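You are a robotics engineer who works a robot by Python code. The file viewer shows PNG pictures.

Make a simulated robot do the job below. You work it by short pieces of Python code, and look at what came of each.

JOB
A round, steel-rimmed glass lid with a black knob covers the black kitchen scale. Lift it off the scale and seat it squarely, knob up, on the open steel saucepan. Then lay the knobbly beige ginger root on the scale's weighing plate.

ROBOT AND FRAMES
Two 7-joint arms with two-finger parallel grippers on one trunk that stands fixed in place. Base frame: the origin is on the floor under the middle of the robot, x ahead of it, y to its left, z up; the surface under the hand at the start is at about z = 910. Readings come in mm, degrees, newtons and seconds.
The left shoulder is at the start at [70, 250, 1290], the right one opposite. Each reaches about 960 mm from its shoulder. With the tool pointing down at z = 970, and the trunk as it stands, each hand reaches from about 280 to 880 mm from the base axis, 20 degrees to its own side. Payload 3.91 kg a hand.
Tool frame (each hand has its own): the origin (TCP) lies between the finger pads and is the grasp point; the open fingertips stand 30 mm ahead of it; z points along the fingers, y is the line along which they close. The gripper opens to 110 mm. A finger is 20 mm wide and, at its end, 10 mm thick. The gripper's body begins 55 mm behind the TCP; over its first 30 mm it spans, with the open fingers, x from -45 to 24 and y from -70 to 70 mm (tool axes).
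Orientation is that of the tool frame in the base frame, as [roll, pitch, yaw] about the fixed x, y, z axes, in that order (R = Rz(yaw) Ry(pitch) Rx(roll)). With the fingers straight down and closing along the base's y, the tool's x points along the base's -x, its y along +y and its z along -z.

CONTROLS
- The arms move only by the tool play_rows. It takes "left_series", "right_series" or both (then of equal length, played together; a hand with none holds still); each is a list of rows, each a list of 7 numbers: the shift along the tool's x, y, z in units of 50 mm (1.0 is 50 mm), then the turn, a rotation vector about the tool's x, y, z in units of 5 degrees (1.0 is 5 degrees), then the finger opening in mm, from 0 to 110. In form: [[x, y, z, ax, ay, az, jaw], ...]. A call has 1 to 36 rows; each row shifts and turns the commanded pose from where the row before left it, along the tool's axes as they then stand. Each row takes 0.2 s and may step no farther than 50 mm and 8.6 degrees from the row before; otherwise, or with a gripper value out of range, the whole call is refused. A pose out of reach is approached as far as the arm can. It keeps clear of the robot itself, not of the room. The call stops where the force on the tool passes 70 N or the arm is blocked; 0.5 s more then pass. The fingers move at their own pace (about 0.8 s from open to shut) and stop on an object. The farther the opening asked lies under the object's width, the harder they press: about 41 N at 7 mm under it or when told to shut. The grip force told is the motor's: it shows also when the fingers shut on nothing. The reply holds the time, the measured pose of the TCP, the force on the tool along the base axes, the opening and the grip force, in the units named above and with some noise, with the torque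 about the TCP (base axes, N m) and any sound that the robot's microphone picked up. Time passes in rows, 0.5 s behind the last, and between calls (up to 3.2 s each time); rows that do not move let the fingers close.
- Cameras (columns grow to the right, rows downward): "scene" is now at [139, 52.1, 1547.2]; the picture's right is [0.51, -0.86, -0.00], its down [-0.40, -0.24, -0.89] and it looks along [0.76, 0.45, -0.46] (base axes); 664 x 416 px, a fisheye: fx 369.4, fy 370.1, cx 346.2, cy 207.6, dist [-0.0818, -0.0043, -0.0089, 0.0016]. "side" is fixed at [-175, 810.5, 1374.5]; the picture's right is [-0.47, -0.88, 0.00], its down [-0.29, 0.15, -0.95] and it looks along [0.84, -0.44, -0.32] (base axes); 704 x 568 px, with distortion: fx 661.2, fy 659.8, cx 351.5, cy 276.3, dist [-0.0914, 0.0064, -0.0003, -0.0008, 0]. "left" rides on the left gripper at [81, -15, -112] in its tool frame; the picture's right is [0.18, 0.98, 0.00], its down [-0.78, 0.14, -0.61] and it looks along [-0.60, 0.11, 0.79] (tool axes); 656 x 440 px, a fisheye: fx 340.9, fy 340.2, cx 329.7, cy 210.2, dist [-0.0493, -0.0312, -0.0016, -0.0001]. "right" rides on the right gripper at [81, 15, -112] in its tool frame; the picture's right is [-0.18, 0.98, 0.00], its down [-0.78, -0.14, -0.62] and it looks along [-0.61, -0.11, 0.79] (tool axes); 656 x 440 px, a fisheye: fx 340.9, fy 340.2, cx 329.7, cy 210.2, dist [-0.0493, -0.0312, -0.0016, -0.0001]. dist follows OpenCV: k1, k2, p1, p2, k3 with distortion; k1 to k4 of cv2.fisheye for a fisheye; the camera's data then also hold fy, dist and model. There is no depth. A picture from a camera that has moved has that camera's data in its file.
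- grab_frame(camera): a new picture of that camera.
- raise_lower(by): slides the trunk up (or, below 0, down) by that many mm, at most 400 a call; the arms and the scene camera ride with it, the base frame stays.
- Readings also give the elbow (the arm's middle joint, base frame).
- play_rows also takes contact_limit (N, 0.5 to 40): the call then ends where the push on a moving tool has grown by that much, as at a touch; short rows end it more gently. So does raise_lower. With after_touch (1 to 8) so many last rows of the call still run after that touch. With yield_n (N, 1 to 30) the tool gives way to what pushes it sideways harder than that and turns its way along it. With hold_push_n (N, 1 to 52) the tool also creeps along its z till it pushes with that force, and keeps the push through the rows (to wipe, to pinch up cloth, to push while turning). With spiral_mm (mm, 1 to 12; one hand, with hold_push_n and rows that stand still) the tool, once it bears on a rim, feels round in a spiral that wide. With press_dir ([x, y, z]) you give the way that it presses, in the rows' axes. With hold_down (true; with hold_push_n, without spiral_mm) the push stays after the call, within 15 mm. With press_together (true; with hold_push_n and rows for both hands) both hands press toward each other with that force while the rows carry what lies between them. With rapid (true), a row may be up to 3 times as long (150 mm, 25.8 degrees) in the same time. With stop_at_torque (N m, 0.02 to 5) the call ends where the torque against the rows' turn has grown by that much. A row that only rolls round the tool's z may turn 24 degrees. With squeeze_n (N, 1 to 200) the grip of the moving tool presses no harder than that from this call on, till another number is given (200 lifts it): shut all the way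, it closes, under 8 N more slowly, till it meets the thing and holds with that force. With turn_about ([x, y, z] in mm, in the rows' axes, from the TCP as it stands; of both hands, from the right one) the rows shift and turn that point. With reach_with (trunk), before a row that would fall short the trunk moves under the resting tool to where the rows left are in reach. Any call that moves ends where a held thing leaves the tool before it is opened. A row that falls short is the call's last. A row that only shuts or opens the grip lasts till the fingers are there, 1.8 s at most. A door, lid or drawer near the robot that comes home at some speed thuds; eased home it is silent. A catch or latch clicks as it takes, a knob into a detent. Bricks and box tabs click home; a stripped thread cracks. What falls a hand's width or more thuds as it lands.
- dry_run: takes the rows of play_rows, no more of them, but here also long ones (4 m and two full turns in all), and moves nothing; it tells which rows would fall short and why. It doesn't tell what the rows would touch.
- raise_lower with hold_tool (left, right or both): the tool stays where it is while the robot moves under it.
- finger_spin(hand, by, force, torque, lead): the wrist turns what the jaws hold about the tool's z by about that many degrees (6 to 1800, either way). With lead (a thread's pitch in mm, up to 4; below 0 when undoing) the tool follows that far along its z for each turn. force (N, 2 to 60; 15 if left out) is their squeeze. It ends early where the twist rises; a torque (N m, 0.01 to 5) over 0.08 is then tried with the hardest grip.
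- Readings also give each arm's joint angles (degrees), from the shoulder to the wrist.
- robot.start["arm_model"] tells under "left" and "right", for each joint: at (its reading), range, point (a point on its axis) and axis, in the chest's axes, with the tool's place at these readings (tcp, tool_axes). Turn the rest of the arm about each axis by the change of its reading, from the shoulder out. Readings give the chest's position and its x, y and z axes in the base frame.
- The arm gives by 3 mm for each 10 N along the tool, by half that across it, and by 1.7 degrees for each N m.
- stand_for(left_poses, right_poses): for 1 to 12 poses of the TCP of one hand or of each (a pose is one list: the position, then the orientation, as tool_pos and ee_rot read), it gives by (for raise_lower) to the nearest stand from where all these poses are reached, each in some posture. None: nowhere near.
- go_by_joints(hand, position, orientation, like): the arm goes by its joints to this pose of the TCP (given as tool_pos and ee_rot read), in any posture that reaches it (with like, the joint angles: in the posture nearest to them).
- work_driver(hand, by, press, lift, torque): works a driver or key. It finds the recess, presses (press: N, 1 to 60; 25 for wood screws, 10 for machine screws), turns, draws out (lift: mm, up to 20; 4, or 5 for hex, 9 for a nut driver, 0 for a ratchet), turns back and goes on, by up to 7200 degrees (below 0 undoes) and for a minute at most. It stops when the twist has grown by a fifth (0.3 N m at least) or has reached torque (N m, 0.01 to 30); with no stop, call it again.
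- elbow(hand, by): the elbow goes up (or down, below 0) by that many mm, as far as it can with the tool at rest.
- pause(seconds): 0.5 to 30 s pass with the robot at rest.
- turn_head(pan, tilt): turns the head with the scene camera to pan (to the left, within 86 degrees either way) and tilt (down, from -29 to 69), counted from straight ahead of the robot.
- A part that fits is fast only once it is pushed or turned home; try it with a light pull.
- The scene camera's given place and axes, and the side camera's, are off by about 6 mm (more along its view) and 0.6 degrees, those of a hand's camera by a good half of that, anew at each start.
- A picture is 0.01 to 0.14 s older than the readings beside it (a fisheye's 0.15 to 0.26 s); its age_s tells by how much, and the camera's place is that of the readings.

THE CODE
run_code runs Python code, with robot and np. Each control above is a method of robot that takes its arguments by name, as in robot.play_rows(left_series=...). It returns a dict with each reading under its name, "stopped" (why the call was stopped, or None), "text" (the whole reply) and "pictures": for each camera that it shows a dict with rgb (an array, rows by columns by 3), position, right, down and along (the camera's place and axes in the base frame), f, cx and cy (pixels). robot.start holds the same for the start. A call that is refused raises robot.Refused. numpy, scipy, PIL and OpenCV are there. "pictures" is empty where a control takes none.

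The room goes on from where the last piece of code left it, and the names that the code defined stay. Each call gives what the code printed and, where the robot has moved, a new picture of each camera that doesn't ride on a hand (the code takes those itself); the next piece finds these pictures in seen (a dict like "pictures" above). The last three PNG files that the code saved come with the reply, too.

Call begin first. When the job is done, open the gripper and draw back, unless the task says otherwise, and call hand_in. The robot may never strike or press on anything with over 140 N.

Request:
begin()

```text
The code runs in /workdir/runs/start0.
time_s: 0.0
left_tool_pos: [477.9, 503.6, 1269.7]
left_ee_rot: [180.0, 0.0, 179.9]
left_contact_force: [-0.4, 0.2, -0.5]
left_wrist_torque: [0.01, 0.0, 0.01]
left_finger_gap: 110.0
left_gripper_force: 0.0
left_joint angles: [-11.7, 112.9, 20.6, 104.2, 113.5, -91.6, 21.0]
left_elbow: [122.3, 617.9, 1443.7]
right_tool_pos: [693.0, 10.1, 1249.4]
right_ee_rot: [-179.9, 0.0, 180.0]
right_contact_force: [-0.4, 0.0, 0.6]
right_wrist_torque: [0.02, -0.01, 0.03]
right_finger_gap: 110.1
right_gripper_force: 0.1
right_joint angles: [101.6, 6.8, -85.6, 60.2, -82.9, 100.6, -125.5]
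right_elbow: [460.0, -274.9, 1373.6]
trunk travel left (down, up): [-725.0, 215.0]
chest position: [6.2, 2.7, 1289.9]
chest axes: [[1.0, 0.0, -0.0038], [0.0, 1.0, -0.0018], [0.0038, 0.0018, 1.0]]
head pan, tilt: [30.6, 27.4]
at 0 s; pictures: scene, side
```

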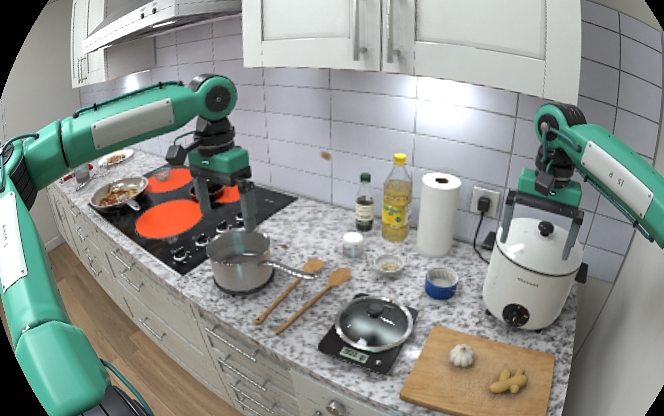

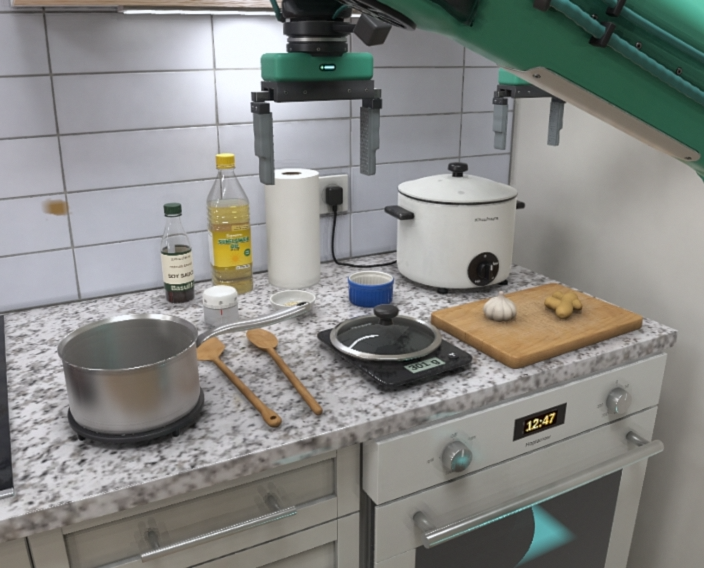

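```python
import cv2, numpy as np
from PIL import Image
print(robot.start.keys())
for k,v in robot.start['pictures'].items():
    print(k,{a:(b if a!='rgb' else b.shape) for a,b in v.items()})
print(robot.start['arm_model'])
def save(p,name,scale=1,crop=None):
    im=p['rgb']
    if crop: im=im[crop[1]:crop[3],crop[0]:crop[2]]
    im=cv2.resize(im,None,fx=scale,fy=scale,interpolation=cv2.INTER_CUBIC)
    Image.fromarray(im).save(name)
L0=robot.grab_frame(camera='left'); print(L0['text'])
L0=L0['pictures']['left']
R0=robot.grab_frame(camera='right')['pictures']['right']
print({a:(b if a!='rgb' else b.shape) for a,b in L0.items()})
save(L0,'l0.png',2);save(R0,'r0.png',2)
save(robot.start['pictures']['side'],'s0.png',2)
```

```text
dict_keys(['stopped', 'text', 'time_s', 'left_tool_pos', 'left_ee_rot', 'left_contact_force', 'left_wrist_torque', 'left_finger_gap', 'left_gripper_force', 'left_joint angles', 'left_elbow', 'right_tool_pos', 'right_ee_rot', 'right_contact_force', 'right_wrist_torque', 'right_finger_gap', 'right_gripper_force', 'right_joint angles', 'right_elbow', 'trunk travel left (down, up)', 'chest position', 'chest axes', 'head pan, tilt', 'pictures', 'arm_model'])
scene {'position': array([ 139. ,   52.1, 1547.2]), 'right': array([ 5.092e-01, -8.607e-01, -3.000e-04]), 'down': array([-0.3992, -0.2359, -0.886 ]), 'along': array([ 0.7624,  0.4513, -0.4637]), 'f': 369.4, 'cx': 346.2, 'cy': 207.6, 'fy': 370.1, 'dist': array([-0.0818, -0.0043, -0.0089,  0.0016]), 'model': 'fisheye', 'age_s': 0.197, 'rgb': (416, 664, 3)}
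right {'position': array([ 612.1,   23.4, 1363.1]), 'right': array([ 1.794e-01,  9.838e-01, -4.000e-04]), 'down': array([ 0.7754, -0.141 ,  0.6155]), 'along': array([ 0.6055, -0.1108, -0.7881]), 'f': 340.9, 'cx': 329.7, 'cy': 210.2, 'fy': 340.2, 'dist': array([-0.0493, -0.0312, -0.0016, -0.0001]), 'model': 'fisheye', 'age_s': 0.249, 'rgb': (440, 656, 3)}
left {'position': array([ 396.2,  488.3, 1382.6]), 'right': array([-0.1799,  0.9837,  0.    ]), 'down': array([0.775 , 0.1418, 0.6158]), 'along': array([ 0.6058,  0.1108, -0.7879]), 'f': 340.9, 'cx': 329.7, 'cy': 210.2, 'fy': 340.2, 'dist': array([-0.0493, -0.0312, -0.0016, -0.0001]), 'model': 'fisheye', 'age_s': 0.243, 'rgb': (440, 656, 3)}
side {'position': array([-175. ,  810.5, 1374.5]), 'right': array([-0.4677, -0.8839,  0.    ]), 'down': array([-0.2854,  0.151 , -0.9464]), 'along': array([ 0.8365, -0.4427, -0.3229]), 'f': 661.2, 'cx': 351.5, 'cy': 276.3, 'fy': 659.8, 'dist': array([-0.0914,  0.0064, -0.0003, -0.0008,  0.    ]), 'model': 'radial', 'age_s': 0.104, 'rgb': (568, 704, 3)}
{'left': {'at': [-11.68, 112.9, 20.57, 104.17, 113.51, -91.6, 21.03], 'range': [[-66.0, 170.0], [-23.0, 147.0], [-147.0, 147.0], [2.0, 144.0], [-164.0, 164.0], [-115.0, 115.0], [-172.0, 172.0]], 'point': [[65.1, 172.0, 0.9], [65.1, 247.6, 1.0], [74.4, 358.1, 47.0], [115.7, 613.1, 156.9], [232.5, 587.9, 168.9], [467.2, 497.8, 177.2], [467.6, 497.9, 122.2]], 'axis': [[0.0, -1.0, -0.0018], [0.9801, 0.0004, -0.1987], [-0.0773, -0.9205, -0.383], [0.1729, 0.366, -0.9144], [-0.9331, 0.3581, -0.0332], [-0.3581, -0.9337, -0.0053], [-0.0068, -0.003, 1.0]], 'slides': [False, False, False, False, False, False, False], 'tcp': [468.5, 498.4, -12.8], 'tool_axes': [[-1.0, -0.0008, -0.0068], [-0.0008, 1.0, 0.003], [0.0068, 0.003, -1.0]]}, 'right': {'at':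 [101.6, 6.75, -85.58, 60.18, -82.87, 100.56, -125.46], 'range': [[-66.0, 170.0], [-23.0, 147.0], [-147.0, 147.0], [2.0, 144.0], [-164.0, 164.0], [-115.0, 115.0], [-172.0, 172.0]], 'point': [[65.1, -176.8, 0.3], [65.1, -252.4, 0.1], [181.8, -266.5, 24.5], [455.9, -279.8, 83.4], [539.2, -196.9, 108.3], [682.4, 4.4, 155.8], [682.8, 4.5, 100.8]], 'axis': [[0.0, -1.0, -0.0018], [0.2048, 0.0018, -0.9788], [0.972, -0.118, 0.2032], [-0.2131, -0.0783, 0.9739], [0.5693, 0.8002, 0.1889], [-0.8144, 0.5803, -0.004], [0.0066, 0.0024, -1.0]], 'slides': [False, False, False, False, False, False, False], 'tcp': [683.7, 4.8, -34.2], 'tool_axes': [[-1.0, 0.0002, -0.0066], [0.0002, 1.0, 0.0024], [0.0066, 0.0024, -1.0]]}}
taken
{'position': array([ 396.2,  488.3, 1382.6]), 'right': array([-0.1799,  0.9837,  0.    ]), 'down': array([0.775 , 0.1418, 0.6158]), 'along': array([ 0.6058,  0.1108, -0.7879]), 'f': 340.9, 'cx': 329.7, 'cy': 210.2, 'fy': 340.2, 'dist': array([-0.0493, -0.0312, -0.0016, -0.0001]), 'model': 'fisheye', 'age_s': 0.243, 'rgb': (440, 656, 3)}
at 0 s; pictures: l0.png, r0.png, s0.png
```

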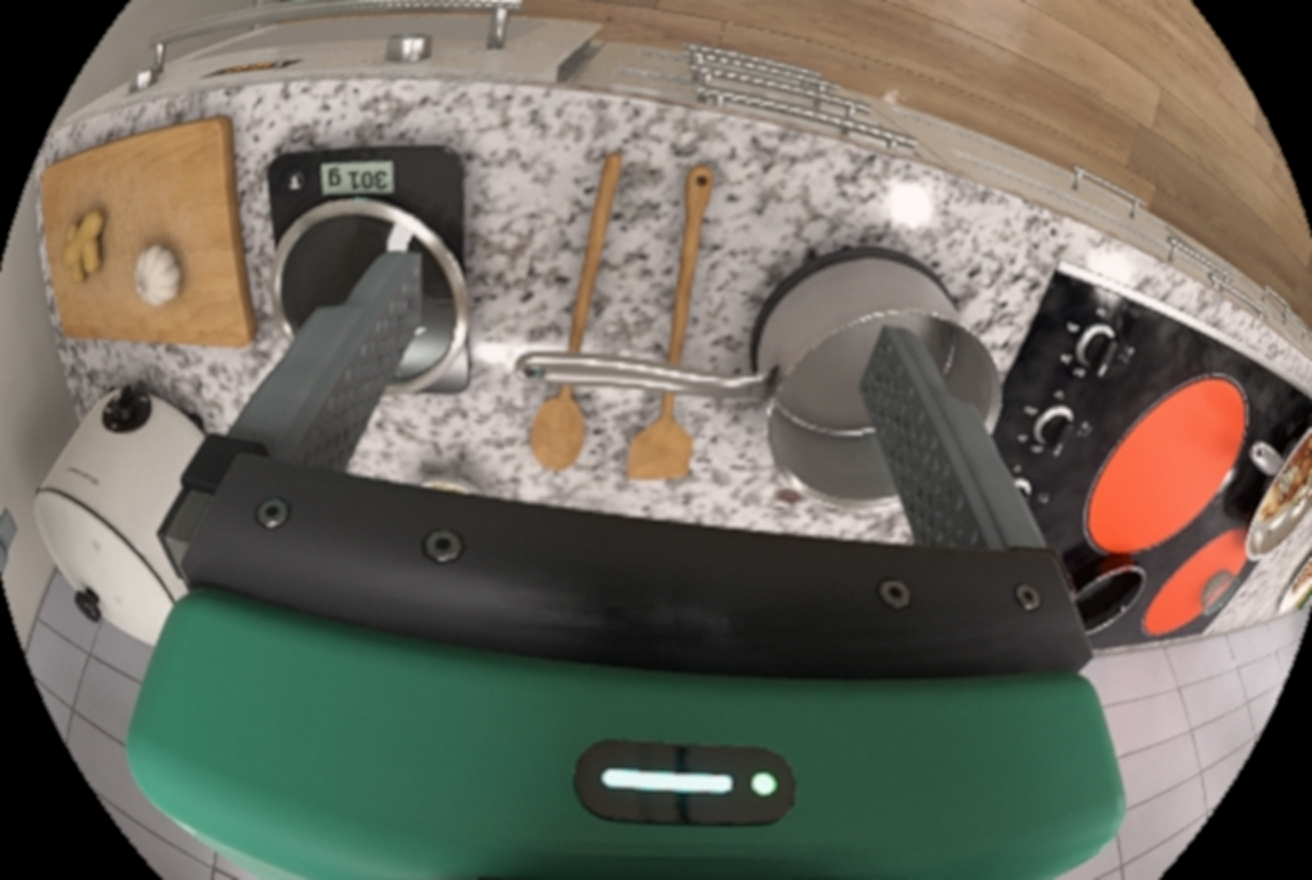

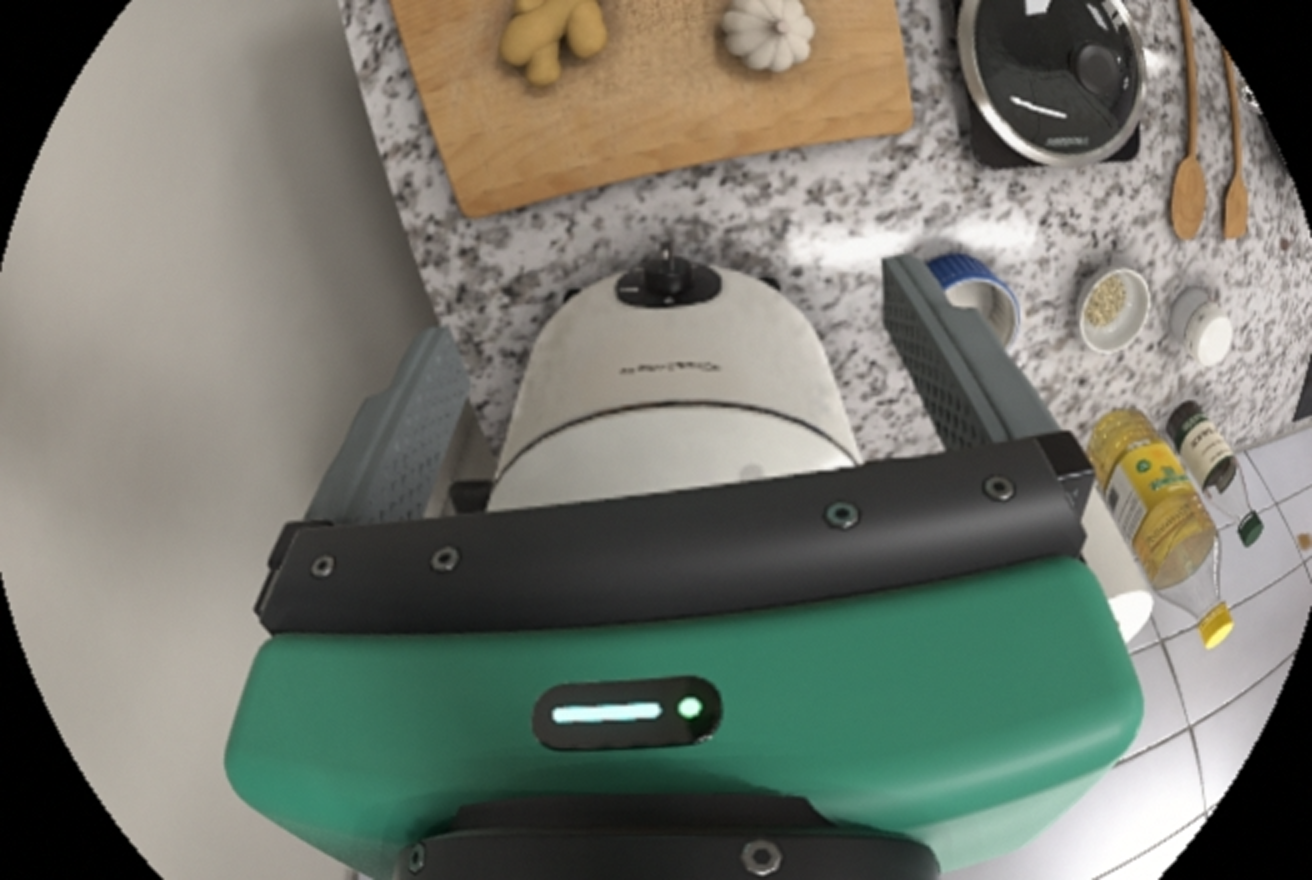

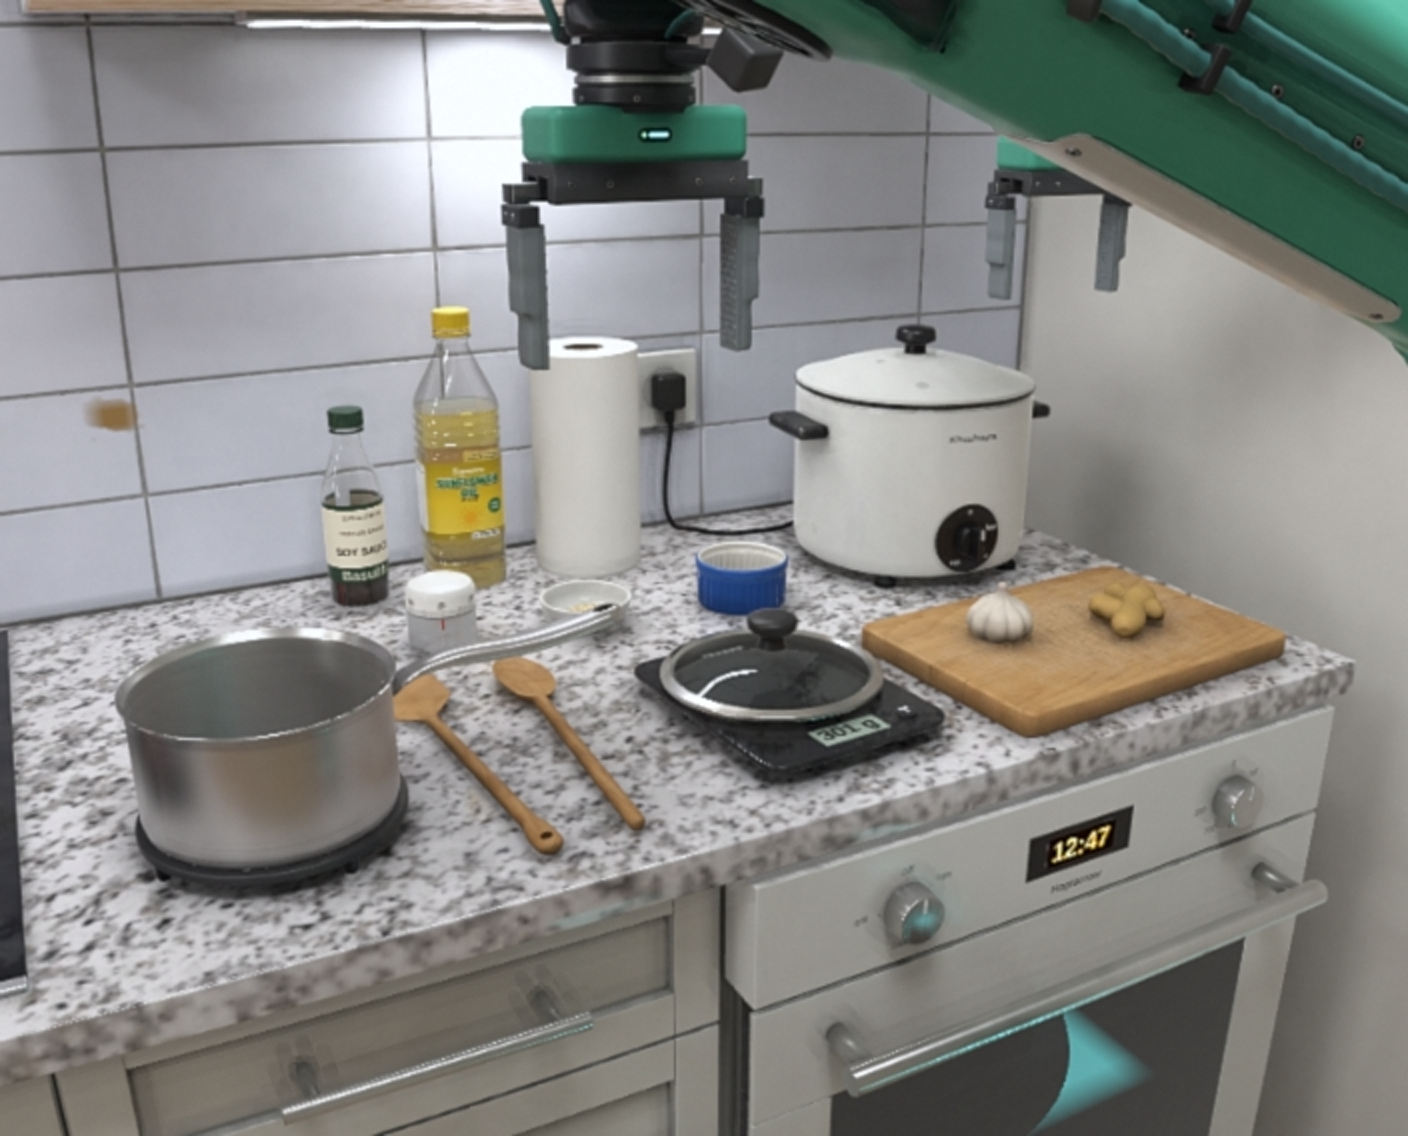

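```python
from scipy.spatial.transform import Rotation as Rot
from scipy.optimize import least_squares
def KD(p):
    K=np.array([[p['f'],0,p['cx']],[0,p.get('fy',p['f']),p['cy']],[0,0,1.]]); return K,np.array(p['dist'],float)
def Rc(p): return np.array([p['right'],p['down'],p['along']],float).T
def ray(p,uv):
    K,D=KD(p); pts=np.array(uv,float).reshape(-1,1,2)
    if p['model']=='fisheye':
        x=(pts[:,0,0]-K[0,2])/K[0,0]; y=(pts[:,0,1]-K[1,2])/K[1,1]
        rd=np.hypot(x,y); th=rd.copy()
        for _ in range(30):
            f=th*(1+D[0]*th**2+D[1]*th**4+D[2]*th**6+D[3]*th**8)-rd
            df=1+3*D[0]*th**2+5*D[1]*th**4+7*D[2]*th**6+9*D[3]*th**8
            th=th-f/df
        d=np.stack([np.sin(th)*x/np.maximum(rd,1e-9),np.sin(th)*y/np.maximum(rd,1e-9),np.cos(th)],1)
    else:
        u=cv2.undistortPoints(pts,K,D).reshape(-1,2); d=np.c_[u,np.ones(len(u))]
    d=d@Rc(p).T; d/=np.linalg.norm(d,axis=1,keepdims=True)
    return d if np.ndim(uv)>1 else d[0]
def proj(p,X):
    K,D=KD(p); X0=np.atleast_2d(np.array(X,float)); c=(X0-p['position'])@Rc(p)
    if p['model']=='fisheye':
        r=np.hypot(c[:,0],c[:,1]); th=np.arctan2(r,c[:,2])
        rd=th*(1+D[0]*th**2+D[1]*th**4+D[2]*th**6+D[3]*th**8)
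        uv=np.stack([K[0,0]*rd*c[:,0]/np.maximum(r,1e-9)+K[0,2],K[1,1]*rd*c[:,1]/np.maximum(r,1e-9)+K[1,2]],1)
    else:
        uv=cv2.projectPoints(c.reshape(-1,1,3),np.zeros(3),np.zeros(3),K,D)[0].reshape(-1,2)
    return uv if np.ndim(X)>1 else uv[0]
def onz(p,uv,z):
    d=ray(p,uv); o=np.array(p['position'])
    if d.ndim==1: return o+d*(z-o[2])/d[2]
    return o+d*((z-o[2])/d[:,2])[:,None]
def tri(obs):
    A=np.zeros((3,3));b=np.zeros(3)
    for p,uv in obs:
        d=ray(p,uv);M=np.eye(3)-np.outer(d,d);A+=M;b+=M@p['position']
    X=np.linalg.solve(A,b)
    return X,[np.round(proj(p,X)-np.array(uv),1) for p,uv in obs]
S0=robot.start['pictures']['side'];C0=robot.start['pictures']['scene']
np.set_printoptions(precision=1,suppress=True)
print('knob',tri([(S0,(386,310)),(C0,(375,308)),(R0,(550,34))]))
print('garlic tip',tri([(S0,(500.5,293)),(C0,(461,349)),(R0,(390,13))]))
print('ginger',tri([(S0,(563,300)),(C0,(509,381)),(R0,(276,13)),(L0,(42,122))]))
print('pan',tri([(S0,(128.5,342)),(C0,(239,245)),(L0,(441,203))]))
print('handle end',tri([(S0,(308,305)),(C0,(316,277)),(L0,(262,183))]))
print('board corner',tri([(S0,(432,313)),(C0,(433,326)),(R0,(456,63)),(L0,(125,172))]))
save(C0,'c0.png',3,(150,160,620,416))
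```

```text
knob (array([672.8, 299.8, 986. ]), [array([-0.3, -3.5]), array([-1.9,  3. ]), array([-0.3,  2.5])])
garlic tip (array([648.8,  84.7, 982.7]), [array([-0.8, -1.6]), array([0.1, 2.1]), array([1.2, 1. ])])
ginger (array([623.9, -41.6, 952.1]), [array([-1.3,  0.1]), array([-0.2,  3.4]), array([ 1. , -2.6]), array([-1.2,  4.2])])
pan (array([ 657.1,  698. , 1015.2]), [array([ 3. , -0.9]), array([-3.3,  5.1]), array([-0.7, 11.2])])
handle end (array([ 655.9,  443.5, 1023.2]), [array([-0.2, -1.6]), array([-2.5,  4.4]), array([-2.1,  6.9])])
board corner (array([727.6, 172.5, 934.6]), [array([-1.2, -1.9]), array([-1.1,  3.8]), array([0.2, 0.1]), array([-0.8,  2.9])])
at 0 s; pictures: c0.png
```

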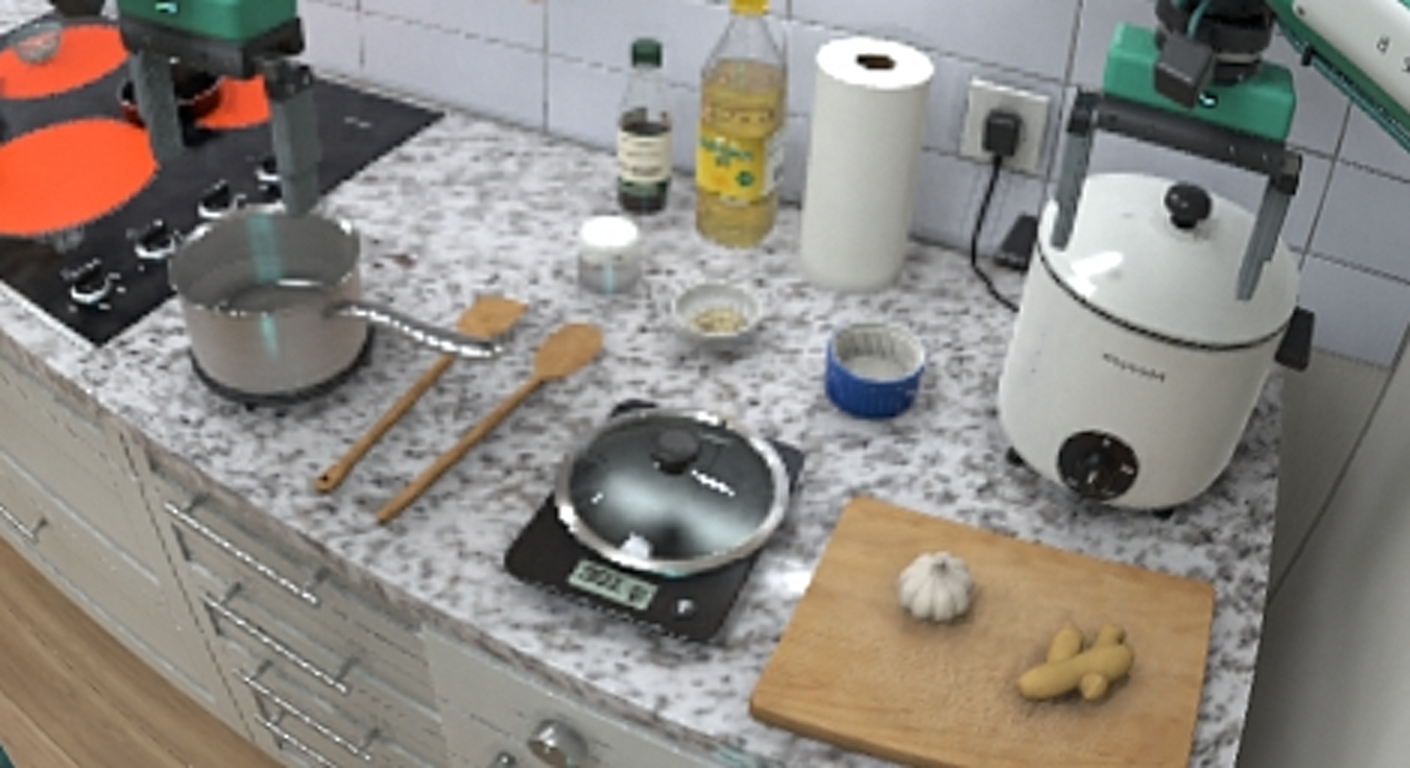

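```python
state={'r':robot.start,'jaw':{'left':110,'right':110}}
def Rm(e): return Rot.from_euler('xyz',e,degrees=True).as_matrix()
def down(yaw=0,): return Rot.from_euler('z',yaw,degrees=True).as_matrix()@Rm([180,0,180])
def pose(h):
    r=state['r']; return np.array(r[h+'_tool_pos'],float),Rm(r[h+'_ee_rot'])
def mkrows(p0,R0,p1,R1,jaw,step=30,astep=6,ease=True):
    p1=np.array(p1,float); d=np.linalg.norm(p1-p0); rv=Rot.from_matrix(R0.T@R1).as_rotvec()
    a=np.degrees(np.linalg.norm(rv))
    n=max(1,int(np.ceil(max(d/step,a/astep)*(1.5 if ease else 1))))
    s=np.linspace(0,1,n+1)
    if ease: s=3*s**2-2*s**3
    rows=[];Rp=R0
    for i in range(n):
        Rn=R0@Rot.from_rotvec(rv*s[i+1]).as_matrix()
        dp=Rp.T@((p1-p0)*(s[i+1]-s[i]))
        dr=np.degrees(Rot.from_matrix(Rp.T@Rn).as_rotvec())
        rows.append([*(dp/50),*(dr/5),jaw]);Rp=Rn
    return [[float(x) for x in r] for r in rows]
def show(r,h):
    print('stopped:',r.get('stopped'),'|',{k[len(h)+1:]:r[k] for k in r if k.startswith(h+'_')}, 't',r.get('time_s'))
    for line in r['text'].split('\n'):
        if not (line.startswith('left_') or line.startswith('right_') or line.startswith('time_s') or line.startswith('chest') or line.startswith('head') or line.startswith('trunk')): print('  >',line)
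def play(h,rows,**kw):
    r=getattr(robot,'play_rows')(**{h+'_series':rows},**kw); state['r']=r; state['jaw'][h]=rows[-1][6]; show(r,h); return r
def goto(h,p,R=None,jaw=None,step=30,astep=6,ease=True,**kw):
    p0,R0=pose(h); R=R0 if R is None else R; jaw=state['jaw'][h] if jaw is None else jaw
    rows=mkrows(p0,R0,p,R,jaw,step,astep,ease)
    assert len(rows)<=36,len(rows)
    return play(h,rows,**kw)
def dry(h,pts):
    p0,R0=pose(h);rows=[]
    for p,R in pts:
        rows+=mkrows(p0,R0,p,R,110,step=100,astep=20,ease=False);p0=np.array(p,float);R0=R
    print(len(rows),robot.dry_run(**{h+'_series':rows})['text'])
def grab(c,wait=0):
    if wait: state['r']=robot.pause(seconds=wait)
    return robot.grab_frame(camera=c)['pictures'][c]
dry('left',[((650,300,1150),down(0)),((673,300,975),down(0)),((673,300,1150),down(0)),((657,698,1150),down(0)),((657,698,1050),down(0))])
dry('right',[((624,-42,1150),down(0)),((624,-42,960),down(0)),((624,-42,1100),down(0)),((673,300,1100),down(0)),((673,300,960),down(0))])
```

```text
12 left hand would fall short: row 5, 6, 12 (row 5: joint 1, 2 at its end (1 is at the shoulder); short by 56.0 mm and 0.0 degrees; another posture of the arm reaches the last pose; with reach_with the robot looks for a place from which the rows are in reach)
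12 right hand would fall short: row 10, 11, 12 (row 10: joint 2 at its end (1 is at the shoulder); short by 83.0 mm and 0.0 degrees; no clear posture reaches the last pose from here; with reach_with the robot looks for a place from which the rows are in reach)
at 0 s; pictures: scene, side
```

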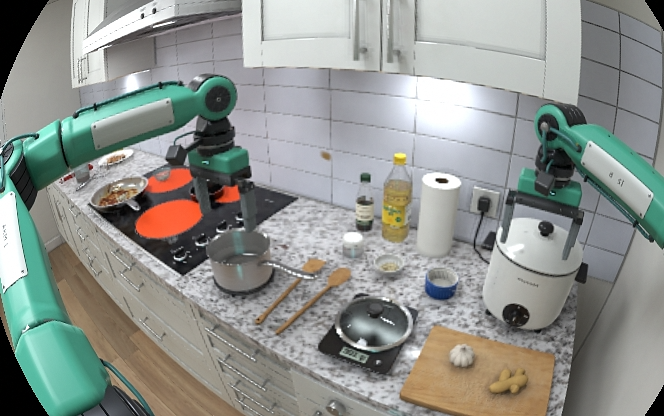

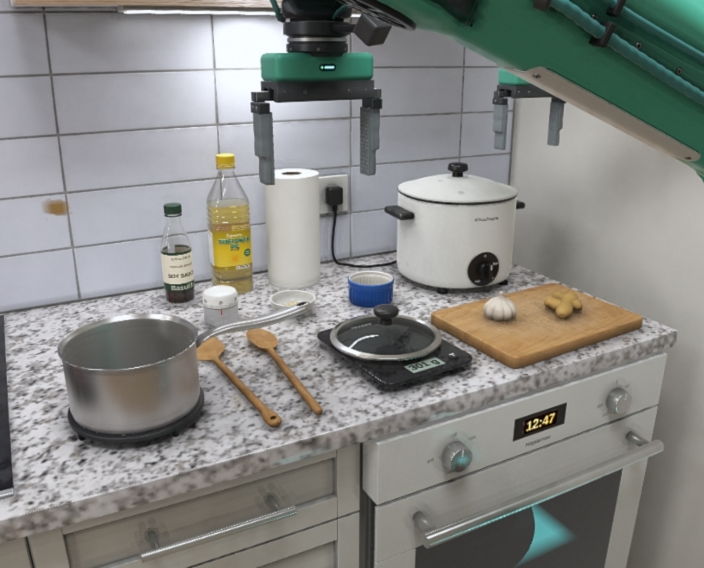

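```python
AM=robot.start['arm_model']
def fk(h,q,r=None,full=False):
    r=r or state['r']; m=AM[h]
    T=np.eye(4); pts=[]
    for i in range(7):
        a=np.array(m['axis'][i]);a=a/np.linalg.norm(a);p=np.array(m['point'][i])
        pts.append(T[:3,:3]@p+T[:3,3])
        Ri=Rot.from_rotvec(a*np.radians(q[i]-m['at'][i])).as_matrix()
        Ti=np.eye(4);Ti[:3,:3]=Ri;Ti[:3,3]=p-Ri@p;T=T@Ti
    p=T[:3,:3]@np.array(m['tcp'])+T[:3,3]; R=T[:3,:3]@np.array(m['tool_axes']).T
    Cp=np.array(r['chest position']);CR=np.array(r['chest axes']).T
    if full: return Cp+CR@p,CR@R,[Cp+CR@x for x in pts]
    return Cp+CR@p,CR@R
print(fk('left',robot.start['left_joint angles']),fk('right',robot.start['right_joint angles']))
def ik(h,p,R,q0,w=0.02,dz=0):
    rg=np.array(AM[h]['range'])
    def f(q):
        pp,RR=fk(h,q); return np.r_[pp+[0,0,dz]-p,np.degrees(Rot.from_matrix(R.T@RR).as_rotvec())*5,w*(q-q0)]
    s=least_squares(f,np.clip(q0,rg[:,0]+1,rg[:,1]-1),bounds=(rg[:,0],rg[:,1]))
    return s.x,np.linalg.norm(s.fun[:6])
rng=np.random.default_rng(0)
rg=np.array(AM['left']['range'])
for P in [(673,300,975),(657,698,1060),(624,-42,955)]:
    print(P);sols=[]
    for k in range(25):
        q0=rng.uniform(rg[:,0],rg[:,1]);q,e=ik('left',np.array(P),down(0),q0,w=0.001)
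        if e<1: sols.append(q)
    for q in sorted(sols,key=lambda q:q[0]): print(q,fk('left',q,full=True)[2][3],np.min(np.minimum(q-rg[:,0],rg[:,1]-q)).round())
print(robot.stand_for(left_poses=[[673,300,975,180,0,180],[657,698,1060,180,0,180],[624,-42,955,180,0,180]])['text'])
```

```text
(array([ 474.6,  500.9, 1274.4]), array([[-1.,  0.,  0.],
       [ 0.,  1.,  0.],
       [-0.,  0., -1.]])) (array([ 689.9,    6.8, 1253. ]), array([[-1.,  0.,  0.],
       [ 0.,  1., -0.],
       [-0., -0., -1.]]))
(673, 300, 975)
[  42.5   20.2  -19.3   79.8   30.7 -115.    15.6] [ 340.3  382.3 1024.3] 0.0
[  42.5   20.2  -19.3   79.8   30.7 -115.    15.6] [ 340.3  382.3 1024.3] 0.0
[  42.5   20.2  -19.3   79.8   30.7 -115.    15.6] [ 340.3  382.3 1024.3] 0.0
[  49.1   31.1  -38.1   79.8 -130.2  106.3 -153.5] [ 345.3  446.4 1073.5] 9.0
[  49.8   31.9  -39.8   79.8   51.2 -105.5   27.3] [ 345.9  451.  1078.6] 10.0
[ 51.3 -23.   43.   79.8 131.9 107.2 144.9] [ 372.2  106.6 1068.2] 0.0
[  53.9   35.4  -48.2   79.8   57.8 -101.2   30.4] [ 349.6  470.  1103.8] 14.0
[ 58.7  38.4 -57.4  79.8  64.1 -96.6  33. ] [ 354.   485.4 1131.2] 18.0
[  68.1   41.6  -73.5   79.8 -106.2   88.6 -144. ] [ 362.7  501.8 1179.3] 26.0
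[  90.3   41.2 -109.7   79.8  -86.2   70.8 -142. ] [ 385.   499.4 1285.2] 30.0
[ 105.2  -23.   137.    79.9 -115.4  -54.3  -42.6] [ 435.8  106.6 1373.9] 0.0
[109.5 -17.7 147.   79.8  53.5  48.2 142.2] [ 439.2  138.8 1402.9] 0.0
[109.5 -17.7 147.   79.8  53.5  48.2 142.2] [ 439.2  138.8 1402.9] 0.0
[ 109.5  -17.7  147.    79.9 -126.5  -48.1  -37.8] [ 439.2  138.8 1403. ] 0.0
(657, 698, 1060)
[  62.    39.1    2.1   39.5 -164.   106.7  148.2] [ 354.2  503.4 1162.2] 0.0
[  76.8   55.2  -66.7   39.5 -104.3   92.   162.5] [ 310.   568.4 1242.2] 9.0
[ 79.6  55.8 -74.   39.6  80.7 -90.2 -17.1] [ 309.1  570.4 1252.3] 25.0
[ 84.   18.4  84.8  39.5  99.1  90.1 122.3] [ 442.7  395.8 1252.7] 25.0
[ 87.3  18.4  93.1  39.5  89.8  86.6 122. ] [ 444.2  395.5 1271.9] 28.0
[ 87.6  18.4  93.6  39.6 -90.7 -86.4 -58. ] [ 444.3  395.4 1273. ] 29.0
[ 88.3  56.3 -95.4  39.6  94.7 -84.9 -16.9] [ 310.   571.9 1281.2] 30.0
[ 90.2  18.7 100.3  39.5  81.8  83.6 122.3] [ 444.   397.3 1288.3] 31.0
[ 94.4  19.8 110.9  39.5  69.8  79.3 123.4] [ 440.8  403.5 1311.8] 36.0
[  97.1   54.8 -117.9   39.5  109.9  -79.4  -18.1] [ 315.9  566.8 1311.3] 29.0
[102.2  24.3 132.8  39.5  43.9  71.7 128.5] [ 424.8  428.2 1352.7] 14.0
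[ 106.1   49.7 -147.    39.5  -47.3   72.5  157.6] [ 332.7  548.2 1348.3] 0.0
[ 106.1   49.7 -147.    39.5  -47.3   72.5  157.6] [ 332.7  548.2 1348.3] 0.0
[106.1  28.5 147.   39.5  26.4  68.3 133.6] [ 408.9  450.5 1370.3] 0.0
(624, -42, 955)
[  36.7  -23.   -14.9   73.3   -9.5 -114.7   21.9] [ 305.8   89.3 1008.1] 0.0
[  37.2  -21.4  -17.1   73.3   -6.3 -115.    23.9] [ 310.6   99.2 1006.7] 0.0
[  37.2  -21.4  -17.1   73.3   -6.3 -115.    23.9] [ 310.6   99.2 1006.7] 0.0
[  39.8  -15.1  -25.9   73.3    6.3 -115.    31.8] [ 330.9  137.5 1006.7] 0.0
[  42.6  -10.3  -33.2   73.3   16.5 -113.8   38.3] [ 348.8  168.1 1013.3] 1.0
[  57.9    3.7  -62.4   73.3   51.4 -101.2   57.7] [ 415.5  258.4 1085.4] 14.0
[  92.2    3.9 -116.9   73.3  -79.4   65.2 -113.4] [ 471.7  259.5 1296.9] 27.0
[  93.9    3.  -119.8   73.3  103.4  -63.2   66.1] [ 471.5  253.7 1307.9] 26.0
[ 108.   -10.4 -147.    73.3  -41.7   45.1 -127.1] [ 448.8  167.3 1395.4] 0.0
by: None
at 0 s; pictures: scene, side
```

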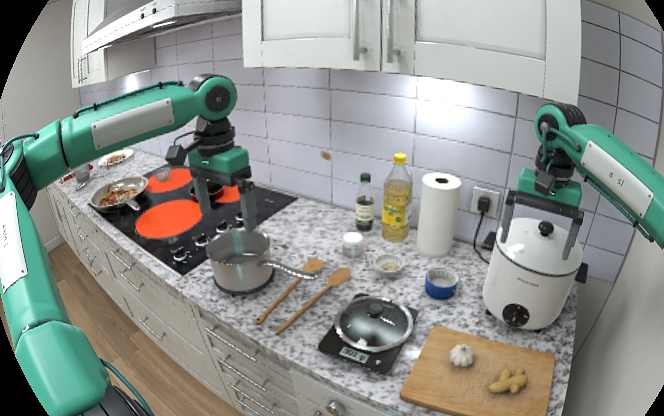

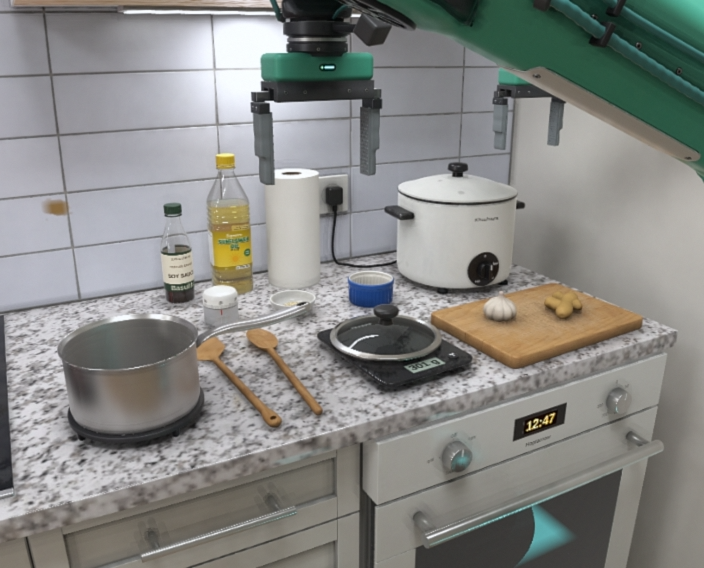

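```python
for P in [[673,300,975],[657,698,1060],[624,-42,955]]:
    print(P,robot.stand_for(left_poses=[P+[180,0,180]])['text'], robot.stand_for(right_poses=[P+[180,0,180]])['text'])
qa=np.array(robot.start['left_joint angles'])
for P in [(500,500,1270),(560,500,1250),(600,500,1200)]:
    qb,e=ik('left',np.array(P),down(0),np.array([85,55,-90,80,90,-90,20.]))
    print(P,qb,e)
    for s in np.linspace(0,1,6):
        p,R,pts=fk('left',qa+(qb-qa)*s,full=True);print('  ',p,R[:,2].round(2),pts[3],pts[5])
```

```text
[673, 300, 975] by: 0.0 by: None
[657, 698, 1060] by: None by: None
[624, -42, 955] by: -100.0 by: 0.0
(500, 500, 1270) [ 102.1   75.9  -78.7  100.4   97.5 -112.1   26.3] 0.00338498428850815
   [ 474.6  500.9 1274.4] [ 0.  0. -1.] [ 122.5  616.1 1445.2] [ 474.   500.6 1464.4]
   [ 435.8  560.7 1266.5] [ 0.  -0.1 -1. ] [  70.4  635.8 1399.2] [ 430.6  570.4 1456.1]
   [ 422.9  578.8 1240.3] [ 0.  -0.1 -1. ] [  59.3  647.3 1342.1] [ 416.8  603.2 1428.7]
   [ 439.3  563.8 1222.2] [ 0.  -0.2 -1. ] [  86.4  650.5 1298.9] [ 436.   596.5 1409.3]
   [ 471.1  531.6 1230.5] [-0.  -0.1 -1. ] [ 136.   645.6 1288.7] [ 471.5  557.4 1418.7]
   [ 500.  500. 1270.] [ 0. -0. -1.] [ 184.6  633.5 1318.7] [ 500.  500. 1460.]
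(560, 500, 1250) [ 100.7   69.2  -81.7   91.    94.3 -108.2   22.7] 0.0022800678999705805
   [ 474.6  500.9 1274.4] [ 0.  0. -1.] [ 122.5  616.1 1445.2] [ 474.   500.6 1464.4]
   [ 442.3  571.5 1257.1] [ 0.  -0.1 -1. ] [  72.7  638.2 1390.2] [ 435.   585.2 1446.4]
   [ 439.5  592.6 1219.2] [ 0.1 -0.2 -1. ] [  70.1  649.2 1326.4] [ 431.   624.  1406.4]
   [ 470.5  573.9 1193.2] [ 0.  -0.2 -1. ] [ 109.8  648.9 1282.4] [ 465.9  614.5 1378.8]
   [ 517.9  535.3 1201.5] [-0.  -0.2 -1. ] [ 172.   637.9 1279.2] [ 518.6  566.7 1388.9]
   [ 560.  500. 1250.] [ 0. -0. -1.] [ 228.6  617.3 1323.1] [ 560.  500. 1440.]
(600, 500, 1200) [  96.7   65.6  -84.5   85.5   91.9 -101.8   20.2] 0.001431000766720429
   [ 474.6  500.9 1274.4] [ 0.  0. -1.] [ 122.5  616.1 1445.2] [ 474.   500.6 1464.4]
   [ 447.6  578.1 1246.2] [ 0.  -0.1 -1. ] [  75.   639.4 1385.1] [ 439.2  593.9 1435.4]
   [ 451.   601.3 1195.4] [ 0.1 -0.2 -1. ] [  76.5  649.9 1317.4] [ 441.  636. 1382.]
   [ 489.9  580.  1157.2] [ 0.  -0.2 -1. ] [ 121.7  647.2 1271.2] [ 484.6  624.2 1341.9]
   [ 546.8  537.  1156.2] [-0.  -0.2 -1. ] [ 190.1  632.2 1267.8] [ 547.7  571.  1343.1]
   [ 600.  500. 1200.] [ 0. -0. -1.] [ 253.4  606.3 1313.7] [ 600.  500. 1390.]
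at 0 s; pictures: scene, side
```

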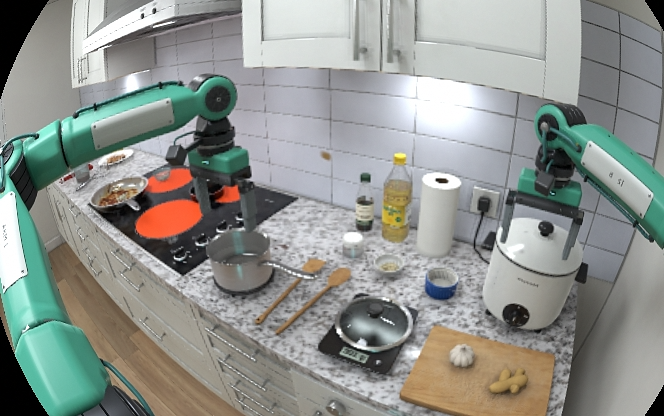

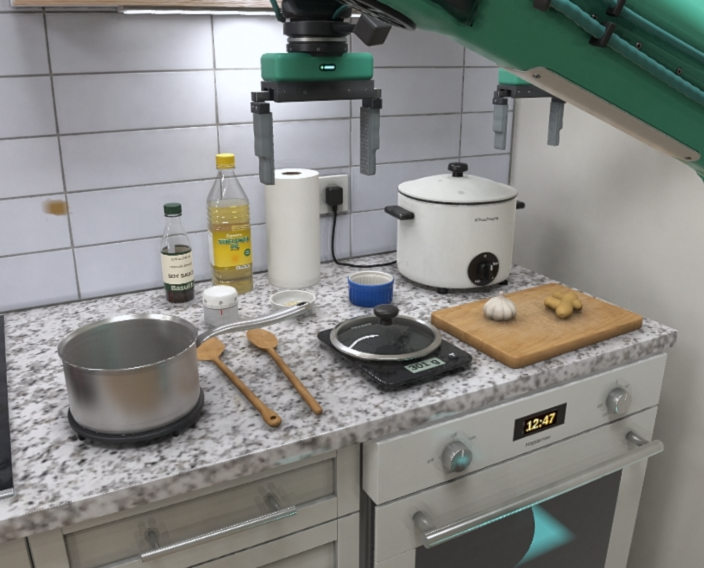

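```python
qb,e=ik('left',np.array((580,500,1230)),down(0),np.array([90,55,-95,80,90,-90,20.]));print(qb)
r=robot.go_by_joints(hand='left',position=[580,500,1230],orientation=[180,0,180],like=[float(x) for x in qb]);state['r']=r;show(r,'left')
dry('left',[((650,300,1150),down(0)),((673,300,975),down(0)),((673,300,1150),down(0)),((657,698,1150),down(0)),((657,698,1040),down(0))])
L1=grab('left',0.5);save(L1,'l1.png',2)
```

```text
[ 103.    67.5  -88.2   88.2   94.6 -103.9   21.4]
stopped: None | {'tool_pos': [580.2, 499.6, 1229.5], 'ee_rot': [-179.9, 0.0, 179.9], 'contact_force': [0.0, 1.0, 0.2], 'wrist_torque': [0.03, -0.01, -0.02], 'finger_gap': 110.0, 'gripper_force': 0.0, 'joint angles': [101.4, 67.7, -84.7, 88.9, 94.1, -105.5, 22.0], 'elbow': [237.5, 612.2, 1320.3]} t 5.5
13 every row is in reach
at 6 s; pictures: scene, side, l1.png
```

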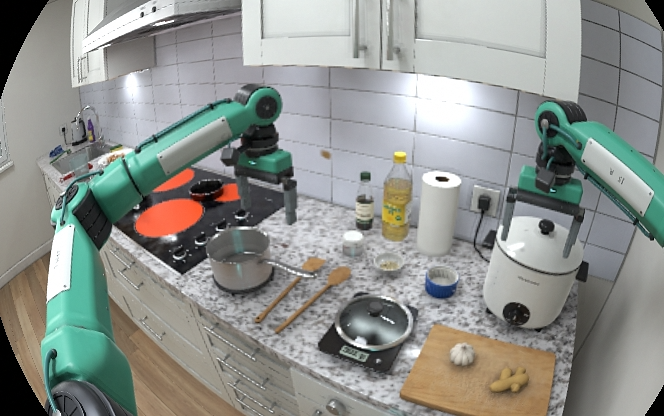

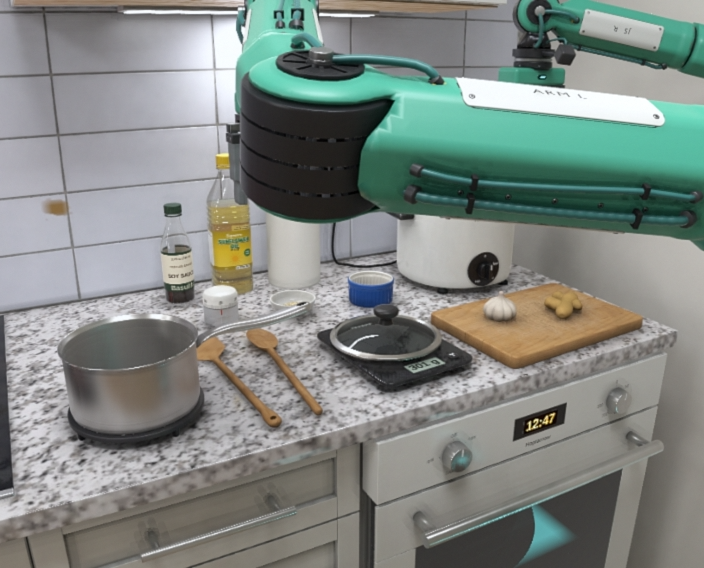

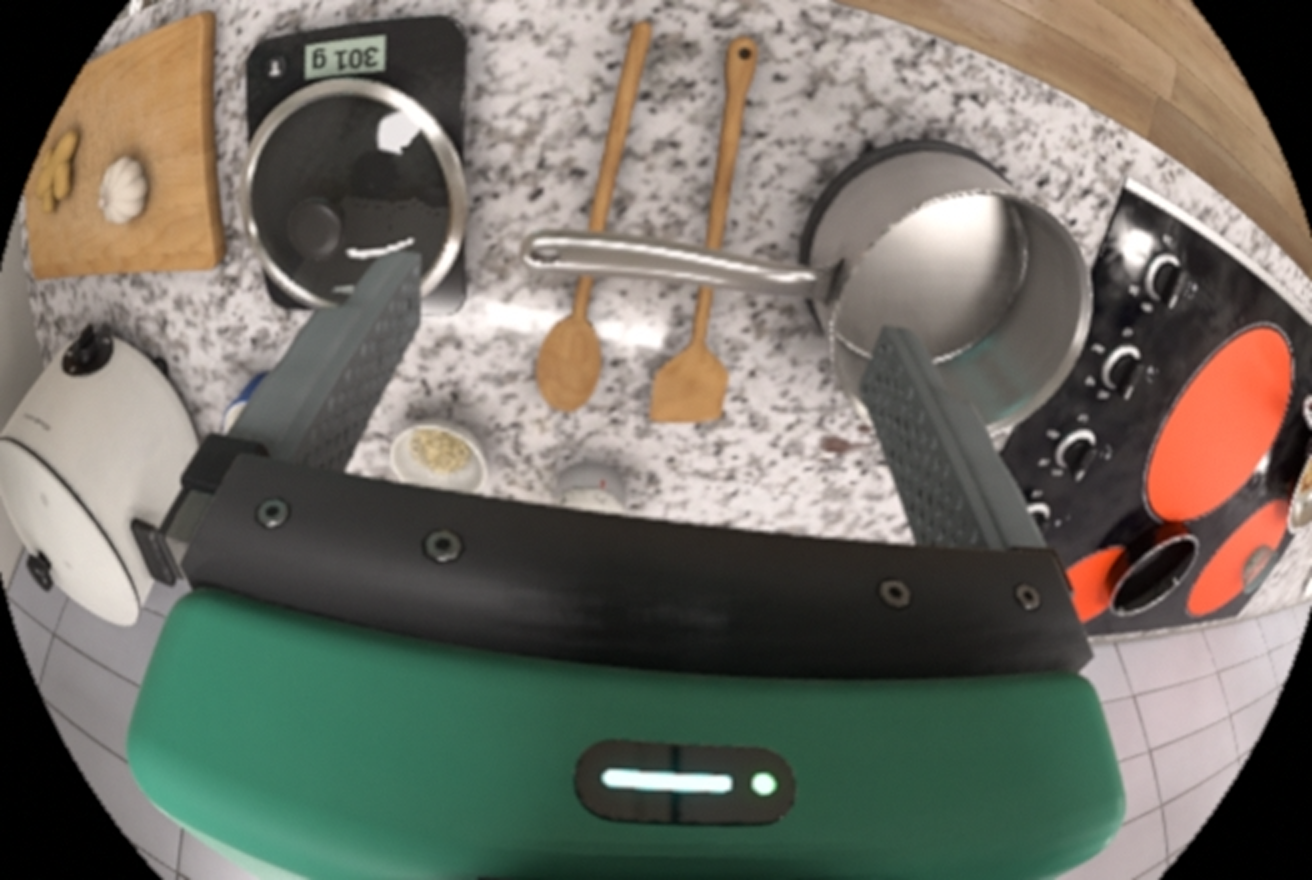

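```python
views=[]
def snap(h='left',name=None,wait=0.6):
    p=grab(h,wait); tp,tR=pose(h); p=dict(p); p['tp']=tp;p['tR']=tR;p['hand']=h; views.append(p)
    if name: save(p,name,2)
    return p
goto('left',(630,698,1170),down(0))
V0=snap(name='v0.png')
goto('left',(657,698,1110),down(0))
V1=snap(name='v1.png')
```

```text
stopped: None | {'tool_pos': [627.3, 696.4, 1171.9], 'ee_rot': [179.9, 0.0, 179.8], 'contact_force': [-0.2, 0.2, -0.3], 'wrist_torque': [0.04, 0.0, -0.04], 'finger_gap': 110.0, 'gripper_force': 0.0, 'joint angles': [96.2, 62.8, -86.1, 50.6, 86.0, -98.8, -12.5], 'elbow': [269.3, 597.9, 1309.0]} t 8.5
  > left joints allow a turn about the tool's z of: [160.0, -180.0]
stopped: None | {'tool_pos': [659.1, 703.2, 1108.6], 'ee_rot': [-180.0, -0.2, -179.8], 'contact_force': [-1.1, 0.0, 0.1], 'wrist_torque': [0.0, -0.02, -0.01], 'finger_gap': 110.0, 'gripper_force': 0.0, 'joint angles': [89.5, 56.6, -85.1, 39.8, 86.2, -92.6, -16.7], 'elbow': [306.0, 573.7, 1285.9]} t 10.4
  > left joints allow a turn about the tool's z of: [150.0, -190.0]
at 11 s; pictures: scene, side, v0.png, v1.png
```

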